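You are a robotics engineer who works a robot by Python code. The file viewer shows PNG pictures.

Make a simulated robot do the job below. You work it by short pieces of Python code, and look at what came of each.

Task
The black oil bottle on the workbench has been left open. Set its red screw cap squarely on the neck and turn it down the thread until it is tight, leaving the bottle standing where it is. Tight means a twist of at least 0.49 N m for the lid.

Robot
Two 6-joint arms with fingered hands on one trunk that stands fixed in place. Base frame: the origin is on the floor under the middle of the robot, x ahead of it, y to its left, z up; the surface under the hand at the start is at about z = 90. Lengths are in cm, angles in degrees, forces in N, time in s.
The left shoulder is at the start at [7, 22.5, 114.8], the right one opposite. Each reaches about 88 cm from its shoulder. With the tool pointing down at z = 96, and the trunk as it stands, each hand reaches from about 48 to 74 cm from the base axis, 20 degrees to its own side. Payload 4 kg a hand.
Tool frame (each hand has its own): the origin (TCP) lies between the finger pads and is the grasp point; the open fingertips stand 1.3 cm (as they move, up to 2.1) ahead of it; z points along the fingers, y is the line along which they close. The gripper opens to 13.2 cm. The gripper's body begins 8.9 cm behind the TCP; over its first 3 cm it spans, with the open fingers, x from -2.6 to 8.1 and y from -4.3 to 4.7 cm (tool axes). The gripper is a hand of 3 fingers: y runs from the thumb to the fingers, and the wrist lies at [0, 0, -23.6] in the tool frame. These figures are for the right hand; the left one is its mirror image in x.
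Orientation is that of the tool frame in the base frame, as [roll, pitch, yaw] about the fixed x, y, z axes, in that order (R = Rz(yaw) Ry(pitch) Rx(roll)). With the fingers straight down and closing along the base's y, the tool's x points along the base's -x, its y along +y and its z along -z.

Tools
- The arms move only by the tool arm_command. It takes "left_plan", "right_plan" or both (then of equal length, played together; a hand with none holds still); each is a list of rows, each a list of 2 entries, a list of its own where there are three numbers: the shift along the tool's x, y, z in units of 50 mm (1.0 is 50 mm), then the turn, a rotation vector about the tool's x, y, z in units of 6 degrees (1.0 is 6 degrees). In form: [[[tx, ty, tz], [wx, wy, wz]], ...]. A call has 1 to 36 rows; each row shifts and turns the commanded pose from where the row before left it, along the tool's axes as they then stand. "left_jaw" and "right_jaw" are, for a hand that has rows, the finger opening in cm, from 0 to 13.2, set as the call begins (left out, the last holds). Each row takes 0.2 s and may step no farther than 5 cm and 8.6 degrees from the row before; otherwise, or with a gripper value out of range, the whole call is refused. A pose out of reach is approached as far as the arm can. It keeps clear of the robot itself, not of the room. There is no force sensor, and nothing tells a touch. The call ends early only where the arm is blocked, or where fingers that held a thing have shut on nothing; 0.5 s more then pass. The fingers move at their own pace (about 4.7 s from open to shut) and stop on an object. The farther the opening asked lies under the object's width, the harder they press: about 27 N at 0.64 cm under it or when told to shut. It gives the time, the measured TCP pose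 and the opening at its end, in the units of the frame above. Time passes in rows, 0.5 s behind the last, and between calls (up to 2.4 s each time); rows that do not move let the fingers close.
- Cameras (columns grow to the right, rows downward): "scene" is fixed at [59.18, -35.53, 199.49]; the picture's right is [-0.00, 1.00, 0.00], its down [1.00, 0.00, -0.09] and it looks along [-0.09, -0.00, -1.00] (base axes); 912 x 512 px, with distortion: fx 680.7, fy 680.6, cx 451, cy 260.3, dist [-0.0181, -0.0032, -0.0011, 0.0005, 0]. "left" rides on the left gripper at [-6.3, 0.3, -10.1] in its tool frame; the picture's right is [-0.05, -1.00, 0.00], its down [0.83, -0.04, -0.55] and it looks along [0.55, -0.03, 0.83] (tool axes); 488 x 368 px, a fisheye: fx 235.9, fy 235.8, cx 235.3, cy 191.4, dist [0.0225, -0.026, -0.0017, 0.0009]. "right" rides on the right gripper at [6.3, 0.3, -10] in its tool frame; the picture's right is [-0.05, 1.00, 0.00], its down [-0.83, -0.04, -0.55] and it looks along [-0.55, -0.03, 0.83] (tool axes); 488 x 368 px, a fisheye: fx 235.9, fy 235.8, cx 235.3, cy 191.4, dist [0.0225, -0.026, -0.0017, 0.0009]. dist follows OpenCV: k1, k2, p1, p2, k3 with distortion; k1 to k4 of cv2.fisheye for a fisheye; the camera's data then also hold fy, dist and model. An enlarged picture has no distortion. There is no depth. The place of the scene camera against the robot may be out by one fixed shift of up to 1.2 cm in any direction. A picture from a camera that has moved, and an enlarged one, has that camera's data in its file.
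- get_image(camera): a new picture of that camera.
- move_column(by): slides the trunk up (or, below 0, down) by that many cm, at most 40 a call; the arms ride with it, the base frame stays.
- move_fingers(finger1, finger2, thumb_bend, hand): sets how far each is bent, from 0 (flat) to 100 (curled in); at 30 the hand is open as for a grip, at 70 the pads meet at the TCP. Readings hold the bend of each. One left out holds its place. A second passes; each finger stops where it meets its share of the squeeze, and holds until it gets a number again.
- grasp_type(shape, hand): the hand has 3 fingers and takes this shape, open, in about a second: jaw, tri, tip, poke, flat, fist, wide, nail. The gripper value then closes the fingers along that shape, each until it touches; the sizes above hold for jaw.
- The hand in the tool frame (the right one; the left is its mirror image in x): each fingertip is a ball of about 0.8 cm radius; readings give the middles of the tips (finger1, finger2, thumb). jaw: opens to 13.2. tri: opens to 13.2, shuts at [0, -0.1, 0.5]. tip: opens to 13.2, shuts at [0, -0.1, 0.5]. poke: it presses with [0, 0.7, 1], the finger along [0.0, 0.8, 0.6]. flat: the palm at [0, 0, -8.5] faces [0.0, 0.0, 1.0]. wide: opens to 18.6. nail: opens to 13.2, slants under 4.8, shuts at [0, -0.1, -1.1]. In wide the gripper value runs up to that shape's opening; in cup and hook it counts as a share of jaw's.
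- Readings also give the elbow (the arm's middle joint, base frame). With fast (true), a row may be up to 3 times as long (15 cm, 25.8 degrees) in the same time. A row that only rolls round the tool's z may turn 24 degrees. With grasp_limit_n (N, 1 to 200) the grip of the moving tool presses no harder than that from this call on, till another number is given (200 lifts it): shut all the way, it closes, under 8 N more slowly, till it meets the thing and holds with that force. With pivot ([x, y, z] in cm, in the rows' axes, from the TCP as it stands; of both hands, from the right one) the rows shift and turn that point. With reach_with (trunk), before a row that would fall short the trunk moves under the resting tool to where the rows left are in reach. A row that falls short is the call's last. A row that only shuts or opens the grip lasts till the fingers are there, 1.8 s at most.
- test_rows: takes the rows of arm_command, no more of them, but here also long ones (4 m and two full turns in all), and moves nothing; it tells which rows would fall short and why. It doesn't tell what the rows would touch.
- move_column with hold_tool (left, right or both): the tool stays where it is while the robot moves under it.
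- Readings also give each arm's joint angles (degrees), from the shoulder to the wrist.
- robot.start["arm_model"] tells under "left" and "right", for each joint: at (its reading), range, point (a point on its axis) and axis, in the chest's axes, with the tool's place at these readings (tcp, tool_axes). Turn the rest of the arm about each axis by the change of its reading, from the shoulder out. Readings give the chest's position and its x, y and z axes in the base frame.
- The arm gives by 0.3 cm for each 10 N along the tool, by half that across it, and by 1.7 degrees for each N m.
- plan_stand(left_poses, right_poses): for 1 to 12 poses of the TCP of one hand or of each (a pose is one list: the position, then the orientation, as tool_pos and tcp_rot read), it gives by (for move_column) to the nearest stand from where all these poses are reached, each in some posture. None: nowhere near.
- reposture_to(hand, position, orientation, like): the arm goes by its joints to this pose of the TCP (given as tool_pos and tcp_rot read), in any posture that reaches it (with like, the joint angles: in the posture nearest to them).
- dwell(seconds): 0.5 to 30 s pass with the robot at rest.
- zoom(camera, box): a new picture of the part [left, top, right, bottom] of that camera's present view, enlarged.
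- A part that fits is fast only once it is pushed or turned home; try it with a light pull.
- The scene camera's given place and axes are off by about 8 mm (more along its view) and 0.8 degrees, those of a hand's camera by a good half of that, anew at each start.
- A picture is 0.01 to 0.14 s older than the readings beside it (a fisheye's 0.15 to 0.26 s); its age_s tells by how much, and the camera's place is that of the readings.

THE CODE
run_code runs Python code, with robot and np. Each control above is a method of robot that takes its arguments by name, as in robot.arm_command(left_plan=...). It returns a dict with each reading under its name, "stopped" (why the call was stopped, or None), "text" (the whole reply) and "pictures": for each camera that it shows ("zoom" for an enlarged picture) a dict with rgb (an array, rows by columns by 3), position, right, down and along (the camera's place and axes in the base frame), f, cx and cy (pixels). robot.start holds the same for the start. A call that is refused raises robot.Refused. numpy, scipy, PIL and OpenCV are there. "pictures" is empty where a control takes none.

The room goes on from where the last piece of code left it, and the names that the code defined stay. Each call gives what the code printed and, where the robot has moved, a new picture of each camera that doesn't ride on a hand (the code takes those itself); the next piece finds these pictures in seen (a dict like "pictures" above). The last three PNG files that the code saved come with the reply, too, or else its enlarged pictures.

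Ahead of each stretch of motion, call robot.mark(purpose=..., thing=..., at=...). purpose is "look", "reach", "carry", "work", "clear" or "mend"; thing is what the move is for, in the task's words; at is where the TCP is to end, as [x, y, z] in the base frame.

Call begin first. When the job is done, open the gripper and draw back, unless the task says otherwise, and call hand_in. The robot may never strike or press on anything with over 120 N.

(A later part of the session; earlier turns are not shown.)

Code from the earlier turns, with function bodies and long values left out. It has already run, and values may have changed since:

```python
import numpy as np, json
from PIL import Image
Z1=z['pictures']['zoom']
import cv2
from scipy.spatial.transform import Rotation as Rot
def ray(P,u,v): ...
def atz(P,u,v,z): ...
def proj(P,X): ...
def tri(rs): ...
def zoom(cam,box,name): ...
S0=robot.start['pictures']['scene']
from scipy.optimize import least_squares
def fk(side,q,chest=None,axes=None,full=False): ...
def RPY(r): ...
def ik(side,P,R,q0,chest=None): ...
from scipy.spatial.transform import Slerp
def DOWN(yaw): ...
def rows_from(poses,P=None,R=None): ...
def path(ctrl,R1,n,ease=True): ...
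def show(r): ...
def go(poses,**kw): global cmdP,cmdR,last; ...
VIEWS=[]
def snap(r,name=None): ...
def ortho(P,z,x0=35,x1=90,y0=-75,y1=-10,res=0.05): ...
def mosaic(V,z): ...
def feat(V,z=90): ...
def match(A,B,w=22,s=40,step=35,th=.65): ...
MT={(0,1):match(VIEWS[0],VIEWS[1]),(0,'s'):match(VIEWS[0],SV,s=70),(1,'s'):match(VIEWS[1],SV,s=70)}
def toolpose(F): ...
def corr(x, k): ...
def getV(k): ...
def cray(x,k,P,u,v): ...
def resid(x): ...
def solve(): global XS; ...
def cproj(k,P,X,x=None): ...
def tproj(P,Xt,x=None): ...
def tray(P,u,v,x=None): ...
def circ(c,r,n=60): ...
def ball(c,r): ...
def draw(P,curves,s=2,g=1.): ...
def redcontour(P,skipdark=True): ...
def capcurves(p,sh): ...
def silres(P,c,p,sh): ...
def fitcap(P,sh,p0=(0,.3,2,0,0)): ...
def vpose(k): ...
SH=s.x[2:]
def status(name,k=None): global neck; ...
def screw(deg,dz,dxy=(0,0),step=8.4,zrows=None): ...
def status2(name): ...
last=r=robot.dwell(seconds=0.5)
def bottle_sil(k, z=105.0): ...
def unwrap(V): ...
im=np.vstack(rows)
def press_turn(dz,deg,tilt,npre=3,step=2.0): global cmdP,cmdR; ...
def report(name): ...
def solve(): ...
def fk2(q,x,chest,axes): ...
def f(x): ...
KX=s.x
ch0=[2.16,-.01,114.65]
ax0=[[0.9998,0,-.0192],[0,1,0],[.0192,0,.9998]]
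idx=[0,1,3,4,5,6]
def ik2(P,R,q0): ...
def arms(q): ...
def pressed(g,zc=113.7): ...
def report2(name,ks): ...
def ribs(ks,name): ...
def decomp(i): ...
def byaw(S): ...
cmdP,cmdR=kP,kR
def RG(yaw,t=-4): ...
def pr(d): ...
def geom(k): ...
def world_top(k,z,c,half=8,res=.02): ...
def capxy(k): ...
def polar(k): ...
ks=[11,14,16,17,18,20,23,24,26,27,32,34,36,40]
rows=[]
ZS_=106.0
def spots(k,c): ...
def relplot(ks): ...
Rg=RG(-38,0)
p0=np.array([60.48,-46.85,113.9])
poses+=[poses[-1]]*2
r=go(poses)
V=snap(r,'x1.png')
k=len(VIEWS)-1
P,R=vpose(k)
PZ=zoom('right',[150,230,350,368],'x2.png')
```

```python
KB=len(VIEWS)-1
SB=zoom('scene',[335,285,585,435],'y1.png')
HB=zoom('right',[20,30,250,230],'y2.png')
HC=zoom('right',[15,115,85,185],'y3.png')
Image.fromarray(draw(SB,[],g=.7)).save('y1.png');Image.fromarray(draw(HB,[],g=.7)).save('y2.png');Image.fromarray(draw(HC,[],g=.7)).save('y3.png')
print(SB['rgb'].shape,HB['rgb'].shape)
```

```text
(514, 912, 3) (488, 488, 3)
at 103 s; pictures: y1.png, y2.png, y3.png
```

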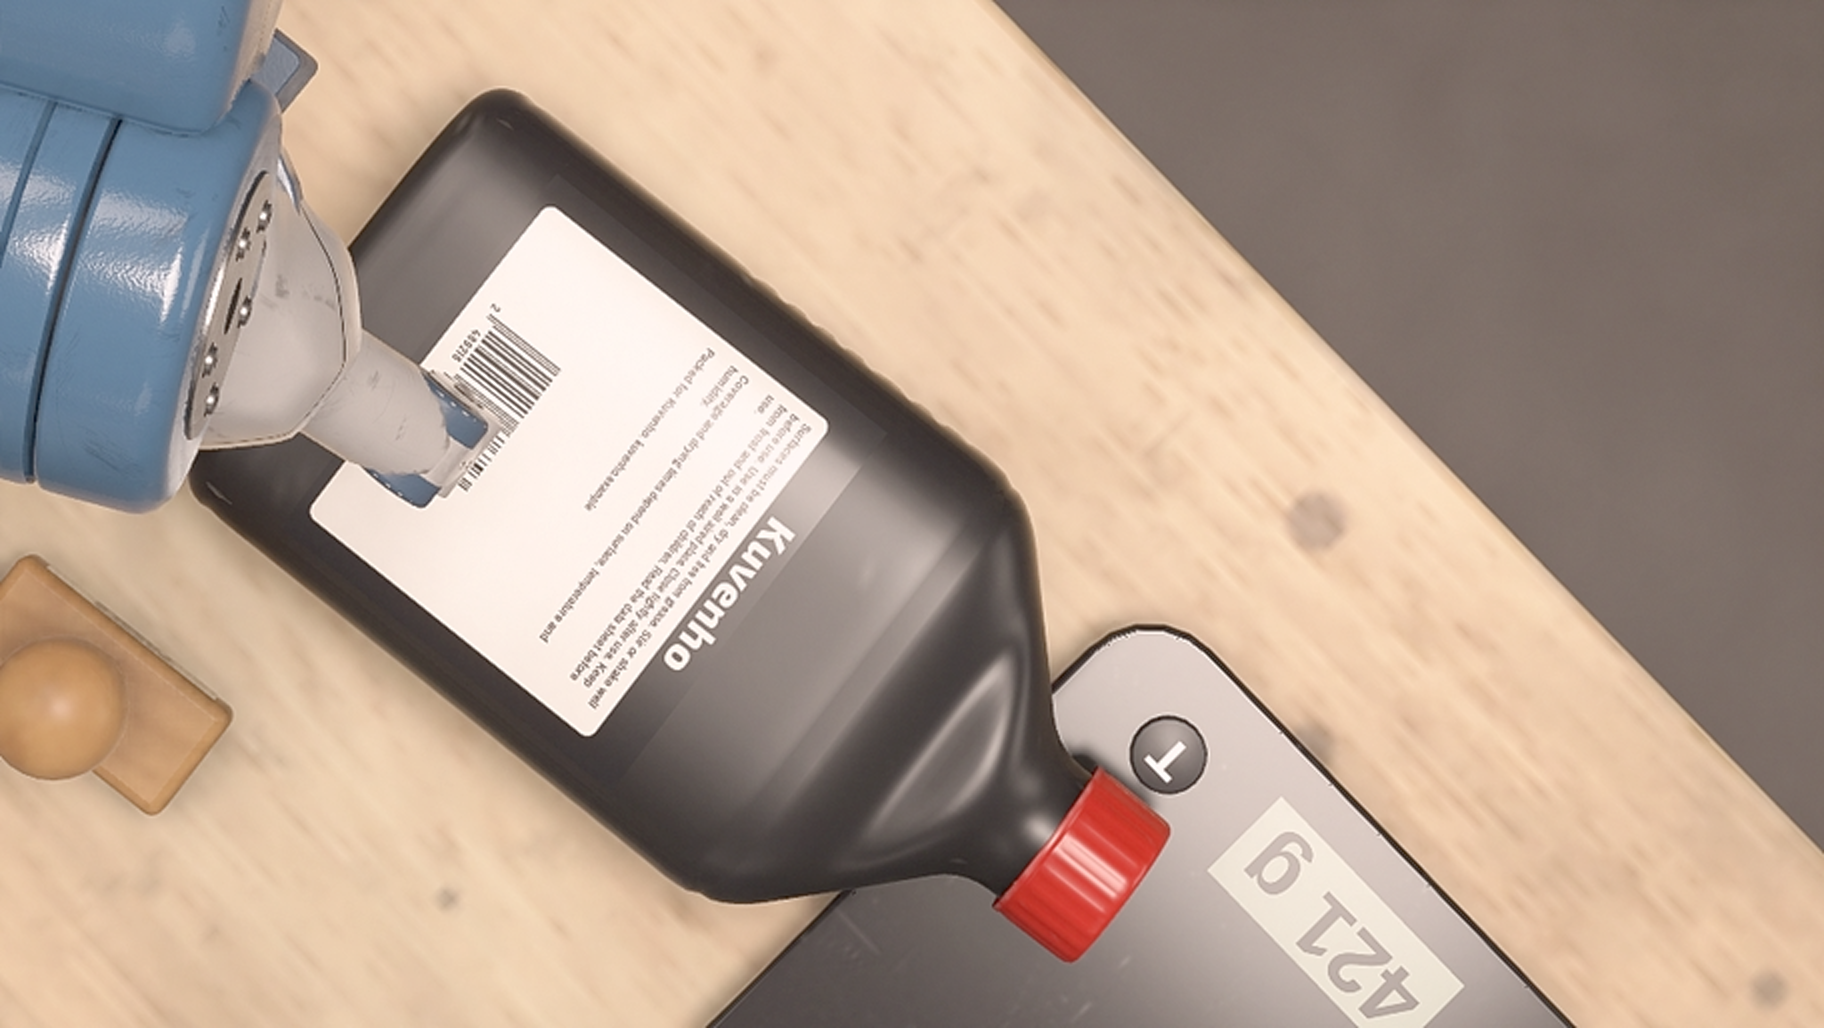

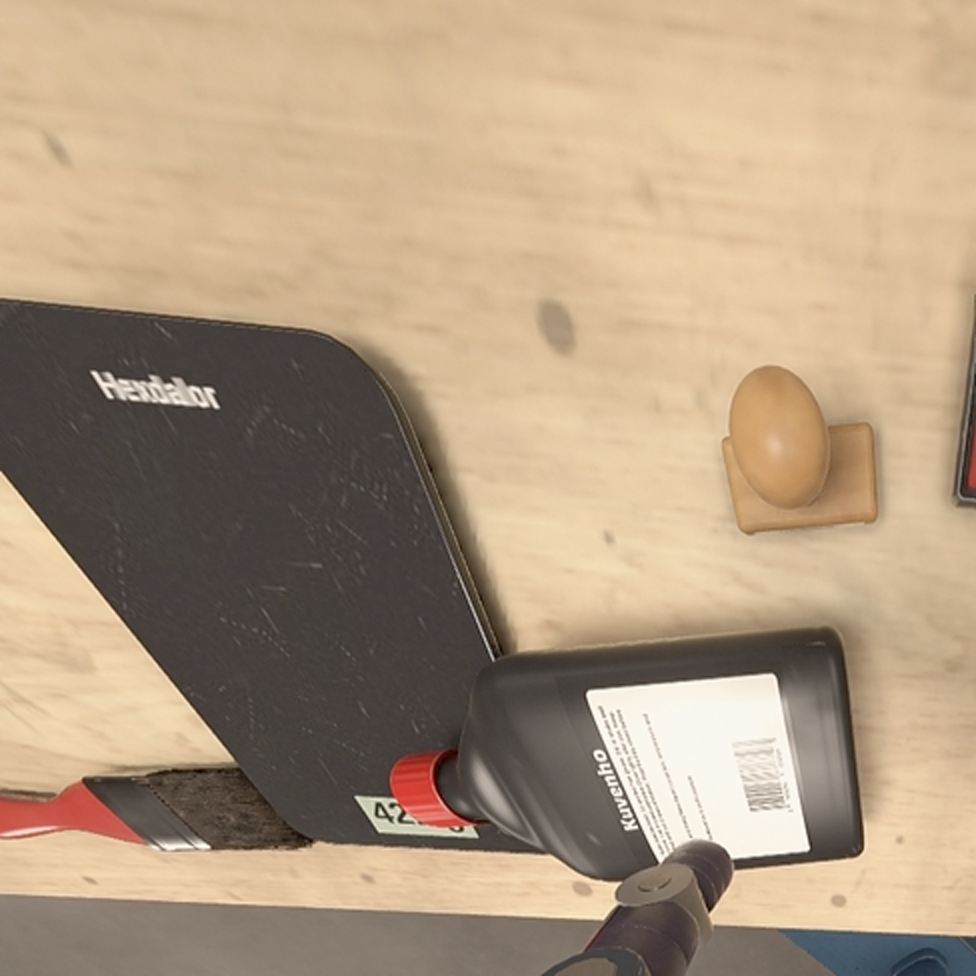

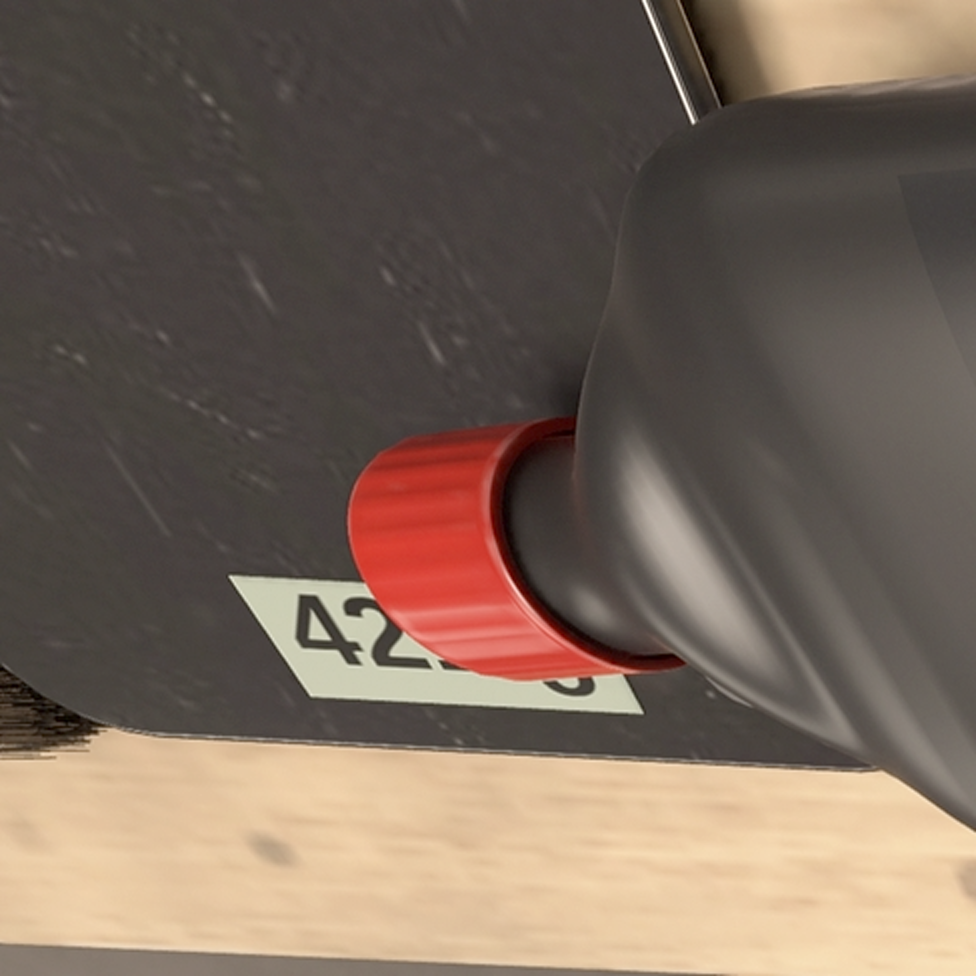

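```python
def h(p): return ((p[0]+.5)/2-.5,(p[1]+.5)/2-.5)
pts={}
for n,a,b in (('A',(549,204),(811,853)),('C',(591,740),(583,688)),('D',(306,513),(776,672))):
    X,e=tri([cray(XS,'s',SB,*h(a)),cray(XS,KB,HB,*h(b))]);pts[n]=X;print(n,X,np.array(e))
X,e=tri([cray(XS,'s',SB,*h((1047,838))),cray(XS,KB,HC,*h((600,545)))]);print('rim',X,np.array(e));rimc=X
def satz(P,uv,z,k='s'):
    o,d=cray(XS,k,P,*uv);return o+d*(z-o[2])/d[2]
for n,uv,z in (('side near lo',(620,172),93.2),('side near hi',(960,440),94.3),('side far lo',(280,575),93.2),('side far hi',(620,840),94.3),('base',(400,190),93),('captop',(1122,898),95),('T',(1168,755),92),('stamp',(230,715),91),('stamp2',(40,557),91),('knob',(55,708),95)):
    pts[n]=satz(SB,h(uv),z);print(n,pts[n])
for n,uv,z in (('bin1',(255,262),101),('bin2',(370,152),101),('bin3',(189,192),101),('bin4',(304,84),101),('pad',(312,352),91),('pad2',(266,307),91),('edge1',(400,212),90),('edge2',(600,422),90)): print(n,satz(S0,uv,z))
print('bin rim',tri([cray(XS,'s',S0,255,262),cray(XS,0,VIEWS[0]['full'],151.7,152.7),cray(XS,1,VIEWS[1]['full'],82.5,42.5)]))
```

```text
A [ 59.64 -40.49  95.74] [0.06 0.06]
C [ 71.54 -39.3   96.04] [0.05 0.05]
D [ 66.65 -45.75  95.45] [0.01 0.01]
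rim [ 73.79 -29.09  94.27] [0.07 0.07]
side near lo [ 58.95 -39.    93.2 ]
side near hi [ 64.87 -31.16  94.3 ]
side far lo [ 68.21 -46.56  93.2 ]
side far hi [ 73.9  -38.67  94.3 ]
base [ 59.44 -44.05  93.  ]
captop [ 74.92 -27.43  95.  ]
T [ 72.12 -26.2   92.  ]
stamp [ 71.63 -47.88  91.  ]
stamp2 [ 68.07 -52.38  91.  ]
knob [ 71.08 -51.3   95.  ]
bin1 [ 52.36 -62.47 101.  ]
bin2 [ 35.79 -46.1  101.  ]
bin3 [ 42.2  -72.58 101.  ]
bin4 [ 25.67 -56.19 101.  ]
pad [ 65.86 -55.69  91.  ]
pad2 [ 58.84 -63.25  91.  ]
edge1 [ 43.03 -42.23  90.  ]
edge2 [76.36 -9.57 90.  ]
bin rim (array([ 52.41, -62.27, 101.29]), [np.float64(0.11868382287568738), np.float64(0.15156474550414298), np.float64(0.11793654520995504)])
at 103 s; pictures: none, as the robot has not moved
```

```python
a_=np.array([.597,.80,.072]);a_/=np.linalg.norm(a_);w_=np.array([.8,-.597,-.02]);w_-=a_*(a_@w_);w_/=np.linalg.norm(w_)
RB=np.stack([a_,w_,np.cross(a_,w_)],1);basec=rimc-20.45*a_;GP=basec+10*a_-.2*RB[:,2];print(basec,GP,RB)
def RH(psi,pitch=0):
    z=np.array([np.cos(np.radians(psi)),np.sin(np.radians(psi)),0]);x=np.array([0,0,1.]);return np.stack([x,np.cross(z,x),z],1)@Rot.from_euler('y',-pitch,degrees=True).as_matrix()
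def chain(poses,q,dz=0,every=1):
    for i,(p,R) in enumerate(poses):
        q=ik2(p-[0,0,dz],R,q);P,RR,J=fk2(q,KX,ch0,ax0)
        if i%every==0 or i==len(poses)-1: print(i,p,q[idx],'err %.1f'%np.linalg.norm(P+[0,0,dz]-p),'elbow',J[2][1]+[0,0,dz])
    return q
def seg(P0,R0_,ctrl,R1,n):
    global cmdP,cmdR
    k=(cmdP,cmdR);cmdP,cmdR=np.array(P0,float),R0_;o=path(ctrl,R1,n);cmdP,cmdR=k;return o
for pitch in (0,15):
  RBp=RB@Rot.from_euler('y',-pitch,degrees=True).as_matrix()
  for dz in (0,-22):
    print('--- pitch',pitch,'trunk',dz)
    q=chain(seg(cmdP,cmdR,[GP+[0,0,8],GP],RBp,12),r['right_joint angles'],dz,every=20)
    q=chain(seg(GP,RBp,[GP+[0,0,13],[60.4,-47,107],[60.4,-47,102]],RH(-28,pitch),24),q,dz,every=3)
```

```text
[ 61.6  -45.44  92.8 ] [ 67.56 -37.46  93.72] [[ 0.6   0.8   0.03]
 [ 0.8  -0.6   0.07]
 [ 0.07 -0.02 -1.  ]]
--- pitch 0 trunk 0
0 [ 61.19 -45.95 104.56] [138.48  27.48  59.71 -20.35 -74.76 109.36] err 0.0 elbow [ 28.51 -37.38 133.78]
11 [ 67.56 -37.46  93.72] [120.71  17.86  51.98  -4.79 -66.09  22.96] err 0.0 elbow [ 35.12 -32.39 127.33]
0 [ 67.54 -37.48  94.61] [123.63  18.62  55.78  -5.13 -63.04  24.35] err 0.0 elbow [ 34.33 -32.79 128.68]
3 [ 67.27 -37.84  97.88] [134.4   22.31  69.51  -7.7  -50.83  30.53] err 0.0 elbow [ 30.71 -34.74 133.04]
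6 [ 66.45 -38.94 101.17] [146.36  28.92  84.72 -16.63 -35.17  42.22] err 0.0 elbow [ 25.48 -38.09 136.24]
9 [ 65.07 -40.77 103.65] [157.83  39.82  99.61 -50.27 -20.27  75.66] err 0.0 elbow [ 19.47 -43.15 136.31]
12 [ 63.42 -42.97 104.87] [ 167.69   56.88  112.41 -118.53  -24.29  137.72] err 0.0 elbow [ 13.94 -49.51 131.18]
15 [ 61.91 -44.98 104.86] [ 180.59   90.05  121.32 -148.01  -47.47  142.65] err 0.0 elbow [  9.97 -54.77 114.67]
18 [ 60.89 -46.34 103.97] [ 170.63   90.04  125.06 -177.13  -53.49  172.95] err 0.2 elbow [  9.93 -54.77 114.16]
21 [ 60.45 -46.93 102.73] [ 176.51  117.93  124.8  -193.67  -57.72  160.57] err 0.0 elbow [  8.8  -51.02  99.42]
23 [ 60.4 -47.  102. ] [ 178.04  128.73  123.34 -203.11  -56.78  158.77] err 0.0 elbow [  8.95 -47.68  94.41]
--- pitch 0 trunk -22
0 [ 61.19 -45.95 104.56] [ 131.67   20.44   10.53  -14.58 -114.47  100.65] err 1.9 elbow [ 31.84 -33.76 110.14]
11 [ 67.56 -37.46  93.72] [ 119.77   14.87   10.53   -2.87 -106.08   22.68] err 0.5 elbow [ 35.74 -30.77 105.1 ]
0 [ 67.54 -37.48  94.61] [ 120.76   15.13   10.53   -2.3  -105.37   24.07] err 0.2 elbow [ 35.48 -30.91 105.58]
3 [ 67.27 -37.84  97.88] [ 110.27   16.48  -17.36    3.75 -114.63   29.97] err 0.0 elbow [ 37.16 -31.65 100.1 ]
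6 [ 66.45 -38.94 101.17] [ 104.12   19.24  -36.94    9.73 -116.4    38.92] err 0.0 elbow [ 37.31 -33.12  96.72]
9 [ 65.07 -40.77 103.65] [  97.21   23.49  -55.37   16.05 -114.12   49.78] err 0.0 elbow [ 36.71 -35.35  92.94]
12 [ 63.42 -42.97 104.87] [  88.23   29.27  -72.36   21.99 -107.43   62.35] err 0.0 elbow [ 34.94 -38.27  88.36]
15 [ 61.91 -44.98 104.86] [ 76.81  35.78 -86.67  25.14 -96.25  76.7 ] err 0.0 elbow [ 31.62 -41.35  83.39]
18 [ 60.89 -46.34 103.97] [ 64.47  40.47 -96.94  21.61 -83.21  92.21] err 0.0 elbow [ 27.61 -43.43  79.06]
21 [ 60.45 -46.93 102.73] [  54.72   40.36 -102.53   10.88  -73.22  106.01] err 0.0 elbow [ 25.03 -43.39  75.74]
23 [ 60.4 -47.  102. ] [  50.74   38.24 -104.07    3.    -69.12  112.45] err 0.0 elbow [ 24.39 -42.46  74.04]
--- pitch 15 trunk 0
0 [ 61.19 -45.95 104.56] [137.66  27.09  58.48 -20.1  -75.97 109.16] err 0.0 elbow [ 28.86 -37.18 133.55]
11 [ 67.56 -37.46  93.72] [112.24  11.39  37.47 -13.46 -79.52  29.3 ] err 0.0 elbow [ 37.53 -28.86 123.38]
0 [ 67.54 -37.48  94.61] [115.63  11.96  42.16 -13.54 -76.39  31.19] err 0.0 elbow [ 36.9  -29.18 125.15]
3 [ 67.27 -37.84  97.88] [127.3   14.73  57.61 -14.7  -64.76  38.72] err 0.0 elbow [ 33.88 -30.7  130.77]
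6 [ 66.45 -38.94 101.17] [139.79  19.65  73.83 -19.71 -50.38  49.93] err 0.0 elbow [ 29.23 -33.34 135.59]
9 [ 65.07 -40.77 103.65] [151.67  27.57  89.71 -35.49 -35.06  70.09] err 0.0 elbow [ 23.58 -37.42 138.17]
12 [ 63.42 -42.97 104.87] [161.62  39.28 103.99 -76.56 -26.33 112.25] err 0.0 elbow [ 18.07 -42.92 137.27]
15 [ 61.91 -44.98 104.86] [ 168.21   54.35  115.21 -123.01  -34.58  155.28] err 0.0 elbow [ 14.05 -48.71 132.39]
18 [ 60.89 -46.34 103.97] [ 168.87   66.95  122.22 -150.08  -48.13  177.5 ] err 0.0 elbow [ 12.55 -52.18 126.43]
21 [ 60.45 -46.93 102.73] [ 160.38   64.26  124.96 -167.85  -57.72  202.79] err 0.0 elbow [ 14.71 -51.56 126.77]
23 [ 60.4 -47.  102. ] [ 153.68   57.73  125.15 -173.15  -63.71  218.02] err 0.0 elbow [ 17.54 -49.77 128.64]
--- pitch 15 trunk -22
0 [ 61.19 -45.95 104.56] [ 131.53   20.29   10.53  -14.95 -114.88  100.6 ] err 2.1 elbow [ 31.91 -33.68 110.1 ]
11 [ 67.56 -37.46  93.72] [ 118.44   10.     10.53  -14.68 -109.49   23.  ] err 1.9 elbow [ 36.54 -28.09 104.7 ]
0 [ 67.54 -37.48  94.61] [ 119.47   10.29   10.53  -13.96 -108.97   24.63] err 1.7 elbow [ 36.29 -28.25 105.22]
3 [ 67.27 -37.84  97.88] [ 123.36   11.66   10.53  -11.49 -106.5    31.07] err 0.6 elbow [ 35.25 -29.01 107.1 ]
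6 [ 66.45 -38.94 101.17] [141.78  14.47  37.87 -12.62 -87.72  42.28] err 0.0 elbow [ 29.03 -30.55 115.02]
9 [ 65.07 -40.77 103.65] [157.81  18.95  60.6  -17.97 -68.29  55.57] err 0.0 elbow [ 21.73 -32.97 119.57]
12 [ 63.42 -42.97 104.87] [171.01  25.15  79.61 -30.98 -50.1   74.48] err 0.0 elbow [ 14.97 -36.2  120.95]
15 [ 61.91 -44.98 104.86] [180.93  32.85  95.67 -58.31 -37.16 105.77] err 0.0 elbow [  9.99 -39.99 119.8 ]
18 [ 60.89 -46.34 103.97] [186.27  40.52 108.01 -95.87 -35.98 145.99] err 0.0 elbow [  7.69 -43.45 117.4 ]
21 [ 60.45 -46.93 102.73] [ 186.46   44.99  115.97 -122.54  -42.81  175.88] err 0.0 elbow [  7.77 -45.3  115.7 ]
23 [ 60.4 -47.  102. ] [ 184.7    45.37  118.94 -132.38  -47.26  188.78] err 0.0 elbow [  8.49 -45.45 115.52]
at 103 s; pictures: none, as the robot has not moved
```

```python
rs=[]
for k,uv in ((8,(480,372)),(14,(495,157)),(18,(525,244))):
    o,d=cray(XS,'s',VIEWS[k]['S'],*uv);P,R=vpose(k);rs.append((R.T@(o-P),R.T@d))
o,d=cray(XS,'s',S0,322,192);P,R=vpose(0);rs.append((R.T@(o-P),R.T@d))
BR=tri(rs);print('bracket in tool',BR)
bn=np.array([.70,.714]);b0=np.array([52.4,-62.4])
wh=np.array([w_[0],w_[1],0]);wh/=np.linalg.norm(wh);ah=np.array([-wh[1],wh[0],0])
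RUP=np.stack([[0,0,1.],wh,np.cross([0,0,1.],wh)],1)
edge=basec+2.85*RB[:,2];print('edge',edge)
def tip_path(hg,pitch,n=14,lift=.4,shift=(0,0,0),dpsi=0):
    Rt=Rot.from_euler('y',-pitch,degrees=True).as_matrix();g=np.array([hg,0,-.2-2.85]);out=[]
    sl=Slerp([0,1],Rot.from_matrix([RB,Rot.from_euler('z',dpsi,degrees=True).as_matrix()@RUP]))
    for i in range(n+1):
        s=i/n;Rb=sl(s).as_matrix();out.append((edge+np.array(shift)*s+[0,0,lift*s]+Rb@g,Rb@Rt))
    return out
for hg,pitch,dpsi in ((13,15,0),(13,18,-10),(12.5,20,-10),(13.3,20,-10)):
    print('---',hg,pitch,dpsi);tp=tip_path(hg,pitch,shift=(.4,.7,0),dpsi=dpsi)
    q=chain(seg(cmdP,cmdR,[tp[0][0]+[0,0,8],tp[0][0]],tp[0][1],12),r['right_joint angles'],every=4)
    q=chain(tp,[110,10,0,25,-14,-85,30],every=3)
    P,R=tp[-1]
    for nm,t in (('bracket',BR[0]),('body',[-3.5,0,-14]),('wrist',[-5.2,0,-23.6])):
        X=P+R@np.array(t);print('   ',nm,X,'outside bin by %.1f'%((X[:2]-b0)@bn))
```

```text
bracket in tool (array([ -4.5 ,  -0.02, -11.78]), [np.float64(0.04194092054537573), np.float64(0.003376385420912172), np.float64(0.04192273576685208), np.float64(0.03385476641754702)])
edge [ 61.67 -45.24  89.96]
--- 13 15 0
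0 [ 61.37 -45.71 104.58] [137.38  26.71  58.17 -19.73 -76.06 109.23] err 0.0 elbow [ 29.01 -36.99 133.51]
4 [ 66.12 -39.37 101.76] [123.36  16.33  42.47 -11.21 -82.73  80.04] err 0.0 elbow [ 34.72 -31.56 128.76]
8 [ 68.98 -35.55  96.98] [108.4    9.94  23.93  -9.49 -89.28  46.48] err 0.0 elbow [ 38.18 -28.06 121.36]
11 [ 69.34 -35.06  93.94] [105.08   8.55  23.2  -10.98 -86.95  29.55] err 0.0 elbow [ 38.64 -27.29 119.57]
0 [ 69.34 -35.06  93.94] [105.08   8.55  23.2  -10.98 -86.95  29.55] err 0.0 elbow [ 38.64 -27.29 119.57]
3 [ 68.31 -36.45  97.84] [124.13  17.79  51.    -2.32 -68.89  22.17] err 0.0 elbow [ 34.32 -32.35 129.  ]
6 [ 66.59 -38.72 100.95] [134.72  30.06  63.29   6.   -60.96  10.25] err 0.0 elbow [ 29.22 -38.65 131.85]
9 [ 64.38 -41.62 102.96] [141.21  44.21  68.92  13.9  -59.49  -3.01] err 0.0 elbow [ 24.07 -44.99 130.57]
12 [ 61.91 -44.84 103.66] [142.5   57.26  68.82  23.73 -64.53 -16.66] err 0.0 elbow [ 20.18 -49.63 126.5 ]
14 [ 60.25 -46.99 103.36] [137.69  62.54  65.6   34.68 -72.51 -26.43] err 0.0 elbow [ 19.36 -51.12 123.48]
    bracket [ 52.75 -57.04 102.06] outside bin by 4.1
    body [ 51.64 -58.56 103.6 ] outside bin by 2.2
    wrist [ 45.84 -66.36 104.45] outside bin by -7.4
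--- 13 18 -10
0 [ 61.37 -45.71 104.58] [137.22  26.63  57.92 -19.68 -76.3  109.19] err 0.0 elbow [ 29.08 -36.95 133.46]
4 [ 66.12 -39.37 101.76] [121.86  15.85  39.87 -11.37 -84.92  80.04] err 0.0 elbow [ 35.14 -31.3  128.06]
8 [ 68.98 -35.55  96.98] [101.44   9.05  10.53 -10.16 -97.17  45.8 ] err 0.1 elbow [ 38.84 -27.57 117.54]
11 [ 69.34 -35.06  93.94] [ 98.47   7.46  10.53 -12.42 -94.41  29.02] err 0.1 elbow [ 39.07 -26.68 115.9 ]
0 [ 69.34 -35.06  93.94] [ 98.47   7.46  10.53 -12.42 -94.41  29.02] err 0.1 elbow [ 39.07 -26.68 115.9 ]
3 [ 68.46 -36.57  97.84] [123.81  16.37  50.55  -5.09 -68.95  26.15] err 0.0 elbow [ 34.6  -31.58 128.97]
6 [ 66.76 -38.84 100.95] [136.67  28.85  66.54   1.47 -56.66  17.1 ] err 0.0 elbow [ 28.85 -38.06 132.84]
9 [ 64.44 -41.65 102.95] [146.66  45.02  76.26   6.06 -49.79   6.27] err 0.0 elbow [ 22.31 -45.31 131.85]
12 [ 61.73 -44.66 103.65] [155.57  64.49  80.85   6.95 -48.15  -3.34] err 0.0 elbow [ 15.65 -51.61 125.98]
14 [ 59.85 -46.64 103.36] [162.88  79.76  81.12   3.01 -49.87  -6.53] err 0.0 elbow [ 11.61 -54.25 119.24]
    bracket [ 50.68 -55.26 102.72] outside bin by 3.9
    body [ 49.39 -56.52 104.36] outside bin by 2.1
    wrist [ 42.36 -63.15 105.71] outside bin by -7.6
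--- 12.5 20 -10
0 [ 61.34 -45.75 104.58] [137.15  26.64  57.81 -19.72 -76.45 109.16] err 0.0 elbow [ 29.1  -36.96 133.43]
4 [ 65.93 -39.63 101.74] [121.27  15.87  38.88 -11.77 -86.    79.92] err 0.0 elbow [ 35.27 -31.31 127.77]
8 [ 68.69 -35.93  96.95] [101.28   8.95  10.53 -11.45 -97.87  45.78] err 0.2 elbow [ 38.86 -27.51 117.46]
11 [ 69.05 -35.46  93.9 ] [ 98.25   7.23  10.53 -14.08 -95.1   29.14] err 0.2 elbow [ 39.09 -26.55 115.78]
0 [ 69.05 -35.46  93.9 ] [ 98.25   7.23  10.53 -14.08 -95.1   29.14] err 0.2 elbow [ 39.09 -26.55 115.78]
3 [ 68.17 -36.93  97.65] [  82.9    14.94  -28.82    4.54 -109.49   25.19] err 0.0 elbow [ 37.41 -30.81 107.36]
6 [ 66.52 -39.14 100.62] [  75.62   25.5   -45.07   28.28 -110.94   28.69] err 0.0 elbow [ 34.26 -36.38 104.1 ]
9 [ 64.27 -41.84 102.52] [  65.84   38.39  -54.97   56.56 -104.37   33.21] err 0.0 elbow [ 28.6  -42.53 101.25]
12 [ 61.66 -44.74 103.17] [ 50.43  51.95 -59.75  88.07 -89.64  31.65] err 0.0 elbow [ 20.14 -47.9   99.49]
14 [ 59.85 -46.64 102.86] [ 37.03  59.4  -60.15 111.43 -78.56  23.75] err 0.0 elbow [ 14.22 -50.26  99.65]
    bracket [ 50.67 -55.27 102.66] outside bin by 3.9
    body [ 49.42 -56.49 104.36] outside bin by 2.1
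    wrist [ 42.43 -63.08 106.05] outside bin by -7.5
--- 13.3 20 -10
0 [ 61.39 -45.69 104.58] [137.08  26.54  57.72 -19.62 -76.48 109.18] err 0.0 elbow [ 29.14 -36.91 133.42]
4 [ 66.23 -39.22 101.77] [120.48  15.34  37.45 -11.28 -86.71  80.06] err 0.0 elbow [ 35.52 -31.03 127.42]
8 [ 69.15 -35.32  97.  ] [101.31   8.35  10.53 -11.27 -97.68  46.36] err 0.4 elbow [ 38.91 -27.18 117.48]
11 [ 69.52 -34.82  93.96] [ 98.3    6.61  10.53 -13.93 -94.94  29.72] err 0.4 elbow [ 39.14 -26.21 115.82]
0 [ 69.52 -34.82  93.96] [ 98.3    6.61  10.53 -13.93 -94.94  29.72] err 0.4 elbow [ 39.14 -26.21 115.82]
3 [ 68.63 -36.35  97.95] [122.5   15.17  48.07  -5.99 -71.12  27.22] err 0.0 elbow [ 35.08 -30.93 128.43]
6 [ 66.91 -38.67 101.14] [136.04  27.41  65.2    0.43 -58.06  18.71] err 0.0 elbow [ 29.32 -37.34 132.87]
9 [ 64.53 -41.53 103.21] [146.47  43.48  75.6    4.76 -50.55   8.31] err 0.0 elbow [ 22.7  -44.69 132.3 ]
12 [ 61.77 -44.62 103.95] [155.91  63.19  80.75   5.03 -48.28  -0.84] err 0.0 elbow [ 15.86 -51.29 126.62]
14 [ 59.85 -46.64 103.66] [164.2   79.29  81.35  -0.48 -49.68  -3.07] err 0.0 elbow [ 11.58 -54.2  119.59]
    bracket [ 50.67 -55.27 103.46] outside bin by 3.9
    body [ 49.42 -56.49 105.16] outside bin by 2.1
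    wrist [ 42.43 -63.08 106.85] outside bin by -7.5
at 103 s; pictures: none, as the robot has not moved
```

```python
from PIL import Image
r=robot.get_image(camera='scene'); Image.fromarray(r['pictures']['scene']['rgb']).save('s_now.png')
r2=robot.get_image(camera='right'); Image.fromarray(r2['pictures']['right']['rgb']).resize((976,736)).save('r_now.png')
z=robot.zoom(camera='scene',box=[280,220,600,460]); Image.fromarray(z['pictures']['zoom']['rgb']).save('z_now.png')
print(r2['text'])
print(cmdP,cmdR)
```

```text
taken
[ 60.48 -46.9  104.9 ] [[ 0.79 -0.62  0.  ]
 [-0.62 -0.79 -0.  ]
 [ 0.   -0.   -1.  ]]
at 103 s; pictures: s_now.png, r_now.png, z_now.png
```

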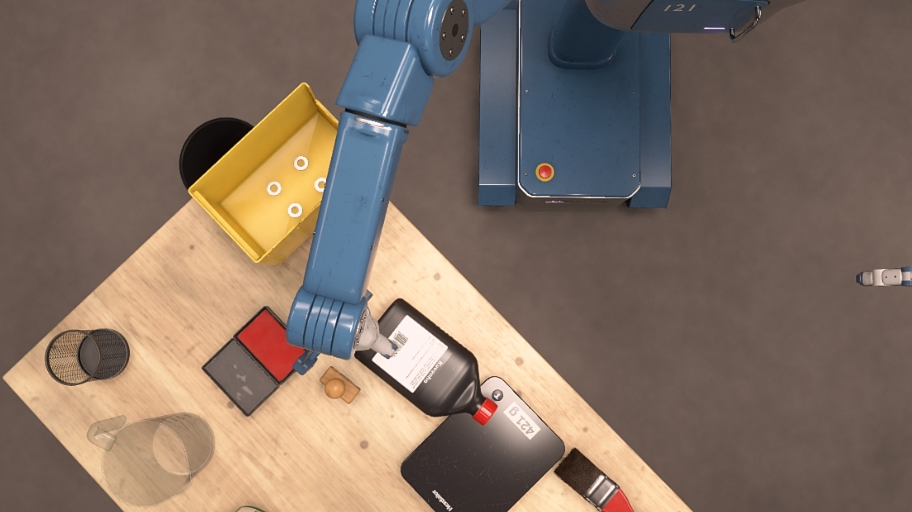

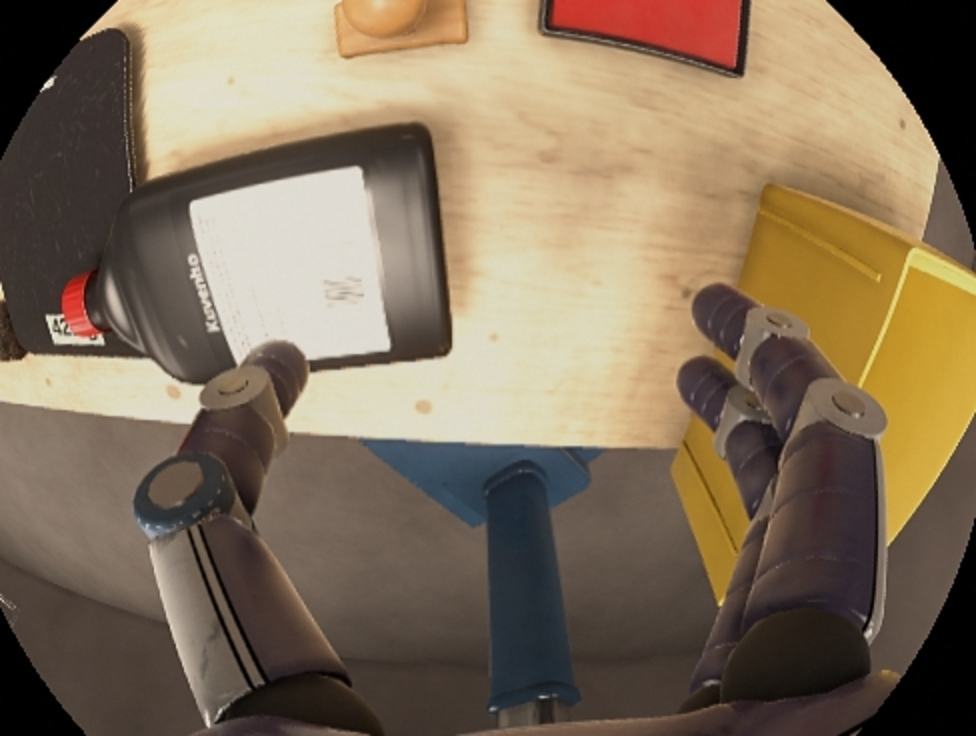

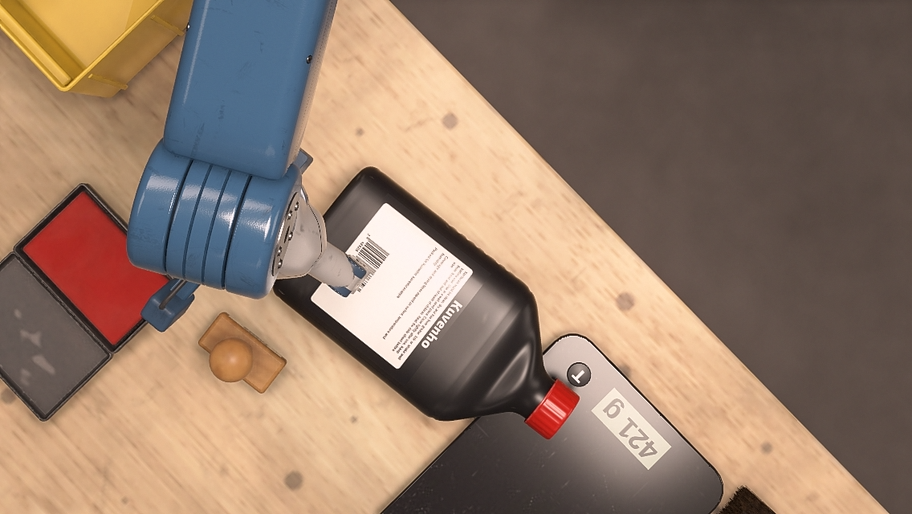

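```python
tp=tip_path(13,15,shift=(.4,.7,0),dpsi=0)
G,RGp=tp[0]
print(G,RGp)
pre=G-RGp[:,2]*5.5
ap=path([(62.5,-44,106.0),G-RGp[:,2]*12.5,pre],RGp,15)
for p,R in ap:
    print(p,[ (p+R@np.array(t)).round(1) for t in ([1.2,9,0.3],[0,-9,0.3])])
rows=rows_from(ap)
print(max(np.linalg.norm(r[1])*6 for r in rows))
t=robot.test_rows(right_plan=rows_from(ap+[(G,RGp)]+tp[1:]))
print(t['text'])
```

```text
[ 69.34 -35.06  93.94] [[ 0.58  0.8  -0.13]
 [ 0.79 -0.6  -0.14]
 [-0.19 -0.02 -0.98]]
[ 60.75 -46.52 105.03] [array([ 56.7, -54.6, 104.8]), array([ 65.8, -39.1, 104.7])]
[ 61.18 -45.93 105.17] [array([ 57.8, -54.3, 104.9]), array([ 65.6, -38.1, 104.8])]
[ 61.79 -45.11 105.32] [array([ 59.2, -53.8, 105.1]), array([ 65.5, -36.9, 104.9])]
[ 62.59 -44.05 105.43] [array([ 61. , -53. , 105.3]), array([ 65.3, -35.5, 104.9])]
[ 63.56 -42.78 105.48] [array([ 63. , -51.8, 105.4]), array([ 65.2, -33.9, 104.9])]
[ 64.65 -41.36 105.43] [array([ 65.2, -50.4, 105.3]), array([ 65.2, -32.4, 104.9])]
[ 65.79 -39.88 105.26] [array([ 67.6, -48.8, 105.1]), array([ 65.2, -30.9, 104.7])]
[ 66.91 -38.43 104.92] [array([ 69.8, -47. , 104.8]), array([ 65.1, -29.6, 104.4])]
[ 67.94 -37.1  104.42] [array([ 72. , -45.2, 104.2]), array([ 65. , -28.6, 103.9])]
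[ 68.8  -35.99 103.74] [array([ 73.8, -43.6, 103.4]), array([ 64.8, -27.9, 103.3])]
[ 69.45 -35.14 102.92] [array([ 75.3, -42.1, 102.5]), array([ 64.5, -27.6, 102.5])]
[ 69.87 -34.59 102.  ] [array([ 76.5, -40.8, 101.5]), array([ 64.1, -27.7, 101.7])]
[ 70.08 -34.3  101.04] [array([ 77.2, -39.9, 100.5]), array([ 63.7, -28. , 100.8])]
[ 70.11 -34.23 100.12] [array([ 77.7, -39.2,  99.5]), array([ 63.2, -28.5,  99.9])]
[ 70.05 -34.29  99.34] [array([ 77.9, -38.8,  98.6]), array([ 62.8, -29. ,  99.2])]
7.6597704528516815
right hand would fall short: row 8, 9, 10, 11, 12, 13, 14, 15, 16, 17 (row 8: the arm is stretched; short by 1.5 cm and 7.0 degrees; another posture of the arm reaches the last pose; with reach_with the robot looks for a place from which the rows are in reach)
right fingertips at the last pose, as now bent (base frame): [[65.4, -49.7, 104.5], [64.9, -50.3, 102.2], [55.3, -42.8, 103.3]]
at 103 s; pictures: scene
```

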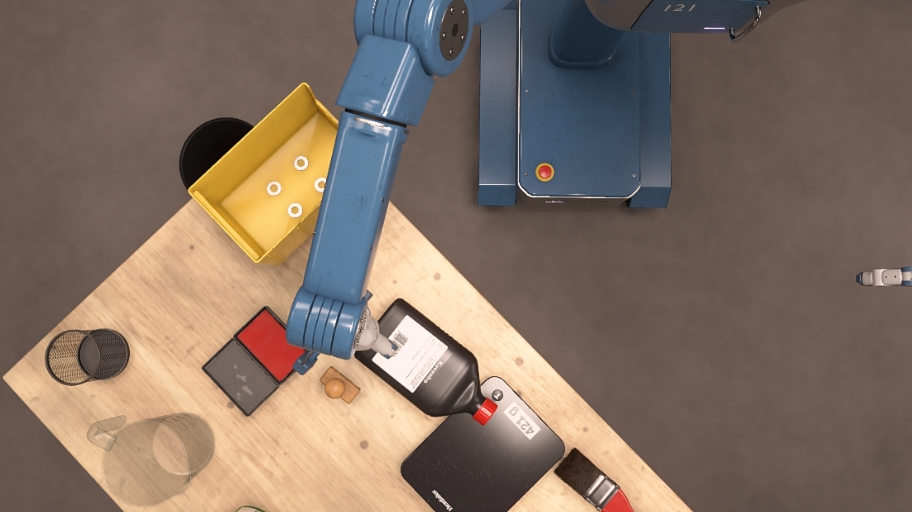

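```python
print(last['chest position'],last.get('right_elbow'), [k for k in last.keys()])
print(robot.start['arm_model']['right'])
for hg,pt in [(13,15),(13,10),(13,7),(13,4),(12,12),(12,8),(11,15),(11,12),(10,18),(10,15),(9,20),(9,18),(8,22),(7,25),(6,28)]:
    tp_=tip_path(hg,pt,shift=(.4,.7,0));G_,R_=tp_[0]
    ap_=path([(62.5,-44,104.0),G_-R_[:,2]*8,G_-R_[:,2]*4],R_,14)
    t=robot.test_rows(right_plan=rows_from(ap_+[(G_,R_)]+tp_[1:]))
    rp=Rot.from_matrix(R_).as_euler('xyz',degrees=True)
    ps=robot.plan_stand(right_poses=[[float(a) for a in list(G_)+list(rp)]])
    print(hg,pt,'wrist',G_-R_[:,2]*23.6,t['text'].split('\n')[0][:200],'|',ps['text'][:100])
```

```text
[2.19, 0.1, 114.62] [27.57, -38.13, 134.42] ['stopped', 'text', 't', 'left_tool_pos', 'left_tcp_rot', 'left_opening', 'left_shape', 'left_bend', 'left_fingertips', 'left_joint angles', 'left_elbow', 'right_tool_pos', 'right_tcp_rot', 'right_opening', 'right_shape', 'right_bend', 'right_fingertips', 'right_joint angles', 'right_elbow', "right joints allow a turn about the tool's z of", 'trunk travel left (down, up)', 'chest position', 'chest axes', 'pictures']
{'at': [171.94, 26.88, 0.0, 60.77, -28.77, -109.95, -103.91], 'range': [[-66.0, 170.0], [-23.0, 147.0], [0.0, 0.0], [2.0, 144.0], [-164.0, 164.0], [-115.0, 115.0], [-172.0, 172.0]], 'point': [[4.81, -15.5, 0.14], [4.81, -22.5, 0.14], [5.86, -26.88, 8.7], [11.28, -37.09, 28.33], [19.45, -40.51, 34.14], [39.28, -45.28, 41.19], [39.19, -45.29, 35.69]], 'axis': [[0.0, -1.0, 0.0], [0.9926, 0.0, -0.1213], [0.0, 0.0, 0.0], [0.0548, 0.8919, 0.4488], [0.9191, -0.2208, 0.3265], [-0.2359, -0.9718, 0.0069], [-0.0168, -0.003, -0.9999]], 'slides': [False, False, False, False, False, False, False], 'tcp': [38.89, -45.35, 17.56], 'tool_axes': [[-0.9998, -0.0045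, 0.0168], [-0.0046, 1.0, -0.0029], [-0.0168, -0.003, -0.9999]]}
13 15 wrist [ 72.37 -31.77 117.11] right hand would fall short: row 8, 9, 10, 11, 12, 25, 26, 27, 28, 29 (row 8: the arm is stretched; short by 0.7 cm and 3.0 degrees; another posture of the arm reaches the last pose; with reach_with t | by: None
13 10 wrist [ 71.16 -33.4  117.41] right hand would fall short: row 10, 11, 13, 26, 27, 28, 29 (row 10: the arm is stretched; short by 1.4 cm and 7.0 degrees; another posture of the arm reaches the last pose; with reach_with the robot  | by: None
13 7 wrist [ 70.43 -34.39 117.5 ] right hand would fall short: row 11 (row 11: the arm is stretched; short by 0.5 cm and 3.0 degrees; another posture of the arm reaches the last pose; with reach_with the robot looks for a place from w | by: None
13 4 wrist [ 69.69 -35.38 117.53] every row is in reach | by: None
12 12 wrist [ 71.05 -33.55 117.24] right hand would fall short: row 10, 11, 13, 27, 28, 29 (row 10: the arm is stretched; short by 1.5 cm and 8.0 degrees; another posture of the arm reaches the last pose; with reach_with the robot look | by: None
12 8 wrist [ 70.08 -34.86 117.41] right hand would fall short: row 13 (row 13: the arm is stretched; short by 0.7 cm and 5.0 degrees; another posture of the arm reaches the last pose; with reach_with the robot looks for a place from w | by: None
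11 15 wrist [ 71.18 -33.36 116.97] right hand would fall short: row 9, 10, 11, 13, 26, 27, 28, 29 (row 9: the arm is stretched; short by 0.8 cm and 4.0 degrees; another posture of the arm reaches the last pose; with reach_with the robo | by: None
11 12 wrist [ 70.46 -34.35 117.17] right hand would fall short: row 10, 11 (row 10: the arm is stretched; short by 0.6 cm and 3.0 degrees; another posture of the arm reaches the last pose; with reach_with the robot looks for a place fr | by: None
10 18 wrist [ 71.3  -33.19 116.63] right hand would fall short: row 8, 9, 10, 11, 12, 26, 27, 28, 29 (row 8: the arm is stretched; short by 0.4 cm and 2.0 degrees; another posture of the arm reaches the last pose; with reach_with the r | by: None
10 15 wrist [ 70.58 -34.16 116.89] right hand would fall short: row 10, 11 (row 10: the arm is stretched; short by 1.3 cm and 7.0 degrees; another posture of the arm reaches the last pose; with reach_with the robot looks for a place fr | by: None
9 20 wrist [ 71.17 -33.35 116.35] right hand would fall short: row 8, 9, 10, 11, 13, 26, 27, 28, 29 (row 8: the arm is stretched; short by 0.5 cm and 3.0 degrees; another posture of the arm reaches the last pose; with reach_with the r | by: None
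9 18 wrist [ 70.7  -33.99 116.56] right hand would fall short: row 9, 10, 11, 28, 29 (row 9: the arm is stretched; short by 1.0 cm and 6.0 degrees; another posture of the arm reaches the last pose; with reach_with the robot looks for  | by: None
8 22 wrist [ 71.04 -33.51 116.03] right hand would fall short: row 8, 9, 10, 11, 13, 25, 26, 27, 28, 29 (row 8: the arm is stretched; short by 0.9 cm and 6.0 degrees; another posture of the arm reaches the last pose; with reach_with t | by: None
7 25 wrist [ 71.14 -33.37 115.55] right hand would fall short: row 8, 9, 10, 11, 13, 25, 26, 27, 28, 29 (row 8: the arm is stretched; short by 0.9 cm and 6.0 degrees; another posture of the arm reaches the last pose; with reach_with t | by: None
6 28 wrist [ 71.22 -33.25 115.01] right hand would fall short: row 7, 8, 9, 10, 11, 12, 25, 26, 27, 28, 29 (row 7: the arm is stretched; short by 0.7 cm and 4.0 degrees; another posture of the arm reaches the last pose; with reach_wit | by: None
at 103 s; pictures: scene
```

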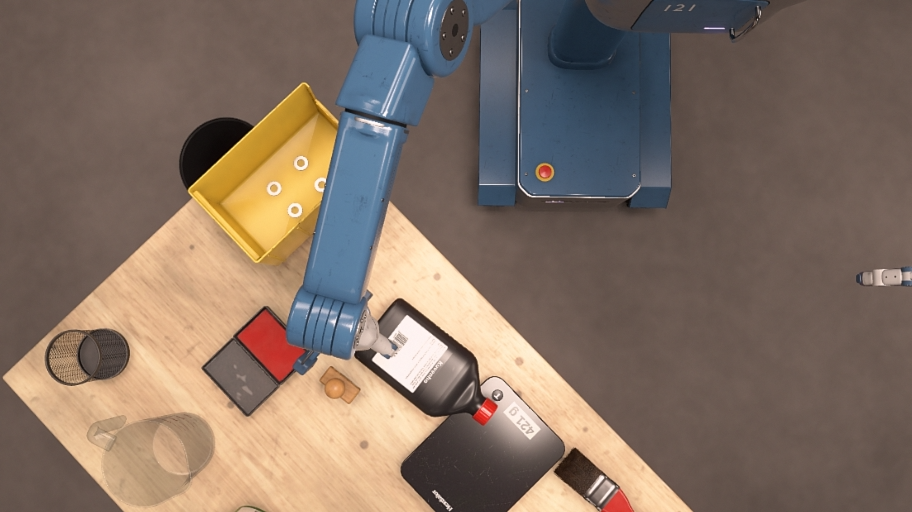

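```python
SHO=np.array(last['chest position'])+[4.81,-22.5,.14]
def wd(p,R): return np.linalg.norm(p-23.63*R[:,2]-SHO)
def tip2(hg,pitch,roll,n=14,lift=.4,shift=(0,0,0),dpsi=0,gz=-3.35,gy=-.1):
    Rt=Rot.from_euler('x',-roll,degrees=True).as_matrix()@Rot.from_euler('y',-pitch,degrees=True).as_matrix();g=np.array([hg,gy,gz]);out=[]
    sl=Slerp([0,1],Rot.from_matrix([RB,Rot.from_euler('z',dpsi,degrees=True).as_matrix()@RUP]))
    for i in range(n+1):
        s=i/n;s=.5*s+.5*(3*s*s-2*s**3);Rb=sl(min(s,1)).as_matrix();out.append((edge+np.array(shift)*s+[0,0,lift*s]+Rb@g,Rb@Rt))
    return out
Rm=RPY(last['right_tcp_rot']);print([(Rm.T@(np.array(t)-last['right_tool_pos'])) for t in last['right_fingertips']])
tp=tip2(13,15,7.5,n=18,shift=(.6,.9,0));G,RGp=tp[0]
Rpre=tip2(13,9,7.5)[0][1]
pre=G+[0,0,5.5]
ap=path([(62,-44.5,105.0),pre+[-1,-1,2.5],pre],Rpre,15)
dn=seg(pre,Rpre,[G],RGp,5)
print([round(wd(*a),1) for a in ap+dn+tp[1:]])
print(max(np.linalg.norm(r[1])*6 for r in rows_from(ap+dn+tp[1:])))
print(robot.test_rows(right_plan=rows_from(ap+dn+tp[2::2]))['text'])
for p,R in ap+dn: print(p,[ (p+R@np.array(t)).round(1) for t in ([1.2,8.1,0.3],[-1.2,8.1,.3],[0,-8.1,0.3])])
E,RE=tp[-1];print('end',E,'wrist',E-23.63*RE[:,2],'bracket',E+RE@[-4.5,0,-11.8])
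print(type(Z1), Z1.keys() if isinstance(Z1,dict) else '')
Image.fromarray((255*(Z1['rgb']/255.)**.6).astype(np.uint8)).save('z1.png')
```

```text
[array([-79.24,  -5.44, 104.51]), array([-81.06,  -4.02, 104.65]), array([-72.58,   4.89, 104.65])]
[np.float64(60.4), np.float64(60.5), np.float64(60.6), np.float64(60.8), np.float64(61.0), np.float64(61.2), np.float64(61.5), np.float64(61.8), np.float64(62.1), np.float64(62.4), np.float64(62.6), np.float64(62.7), np.float64(62.8), np.float64(62.7), np.float64(62.7), np.float64(62.8), np.float64(62.9), np.float64(63.1), np.float64(63.3), np.float64(63.4), np.float64(62.8), np.float64(62.0), np.float64(61.2), np.float64(60.3), np.float64(59.3), np.float64(58.3), np.float64(57.4), np.float64(56.6), np.float64(55.9), np.float64(55.3), np.float64(55.0), np.float64(54.7), np.float64(54.7), np.float64(54.7), np.float64(54.9), np.float64(55.1), np.float64(55.4), np.float64(55.6)]
7.56184112602575
every row is in reach
right fingertips at the last pose, as now bent (base frame): [[64.9, -50.5, 104.5], [64.5, -51.0, 102.2], [55.9, -42.3, 103.3]]
[ 60.68 -46.59 104.9 ] [array([ 57.1, -53.9, 104.6]), array([ 55.1, -52.6, 104.6]), array([ 65.3, -39.9, 104.6])]
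[ 61.   -46.1  104.86] [array([ 58. , -53.7, 104.7]), array([ 55.9, -52.5, 104.7]), array([ 65. , -39.1, 104.5])]
[ 61.47 -45.43 104.76] [array([ 59.2, -53.3, 104.6]), array([ 57. , -52.3, 104.6]), array([ 64.8, -38.1, 104.3])]
[ 62.07 -44.56 104.58] [array([ 60.7, -52.6, 104.6]), array([ 58.4, -51.9, 104.5]), array([ 64.6, -36.9, 104. ])]
[ 62.82 -43.52 104.32] [array([ 62.4, -51.7, 104.4]), array([ 60.1, -51.2, 104.4]), array([ 64.4, -35.6, 103.7])]
[ 63.67 -42.34 103.97] [array([ 64.3, -50.5, 104.1]), array([ 61.9, -50.3, 104.1]), array([ 64.2, -34.3, 103.2])]
[ 64.59 -41.07 103.53] [array([ 66.3, -49.1, 103.8]), array([ 63.9, -49.2, 103.8]), array([ 64.1, -33. , 102.7])]
[ 65.53 -39.81 103.04] [array([ 68.3, -47.5, 103.3]), array([ 65.9, -48. , 103.4]), array([ 64. , -31.9, 102.1])]
[ 66.43 -38.6  102.5 ] [array([ 70.1, -45.9, 102.9]), array([ 67.9, -46.7, 102.9]), array([ 63.9, -31. , 101.5])]
[ 67.24 -37.53 101.95] [array([ 71.8, -44.3, 102.4]), array([ 69.7, -45.3, 102.5]), array([ 63.7, -30.3, 100.9])]
[ 67.93 -36.64 101.4 ] [array([ 73.3, -42.8, 101.9]), array([ 71.3, -44.1, 102. ]), array([ 63.6, -29.9, 100.3])]
[ 68.47 -35.95 100.89] [array([ 74.5, -41.5, 101.4]), array([ 72.6, -43. , 101.5]), array([ 63.4, -29.7,  99.7])]
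[ 68.86 -35.47 100.43] [array([ 75.4, -40.4, 100.9]), array([ 73.7, -42.1, 101.1]), array([ 63.2, -29.8,  99.3])]
[ 69.11 -35.18 100.04] [array([ 76. , -39.6, 100.5]), array([ 74.4, -41.4, 100.7]), array([ 63. , -30. ,  98.9])]
[ 69.26 -35.02  99.74] [array([ 76.4, -39. , 100.2]), array([ 74.9, -40.9, 100.4]), array([ 62.9, -30.2,  98.5])]
[ 69.26 -35.02  98.9 ] [array([ 76.4, -39. ,  99.4]), array([ 74.9, -40.9,  99.6]), array([ 62.9, -30.2,  97.7])]
[ 69.26 -35.02  97.67] [array([ 76.4, -39. ,  98.1]), array([ 74.9, -40.9,  98.4]), array([ 62.8, -30.2,  96.5])]
[ 69.26 -35.02  96.31] [array([ 76.4, -39. ,  96.7]), array([ 74.9, -40.9,  97.1]), array([ 62.8, -30.2,  95.1])]
[ 69.26 -35.02  95.08] [array([ 76.4, -39. ,  95.5]), array([ 74.9, -40.9,  95.9]), array([ 62.8, -30.2,  93.9])]
[ 69.26 -35.02  94.24] [array([ 76.4, -39. ,  94.6]), array([ 74.9, -40.9,  95.1]), array([ 62.8, -30.2,  93.1])]
end [ 60.19 -46.97 103.36] wrist [ 44.29 -63.35 109.48] bracket [ 51.44 -55.98 102.07]
<class 'dict'> dict_keys(['position', 'right', 'down', 'along', 'f', 'cx', 'cy', 'age_s', 'rgb'])
at 103 s; pictures: scene, z1.png
```

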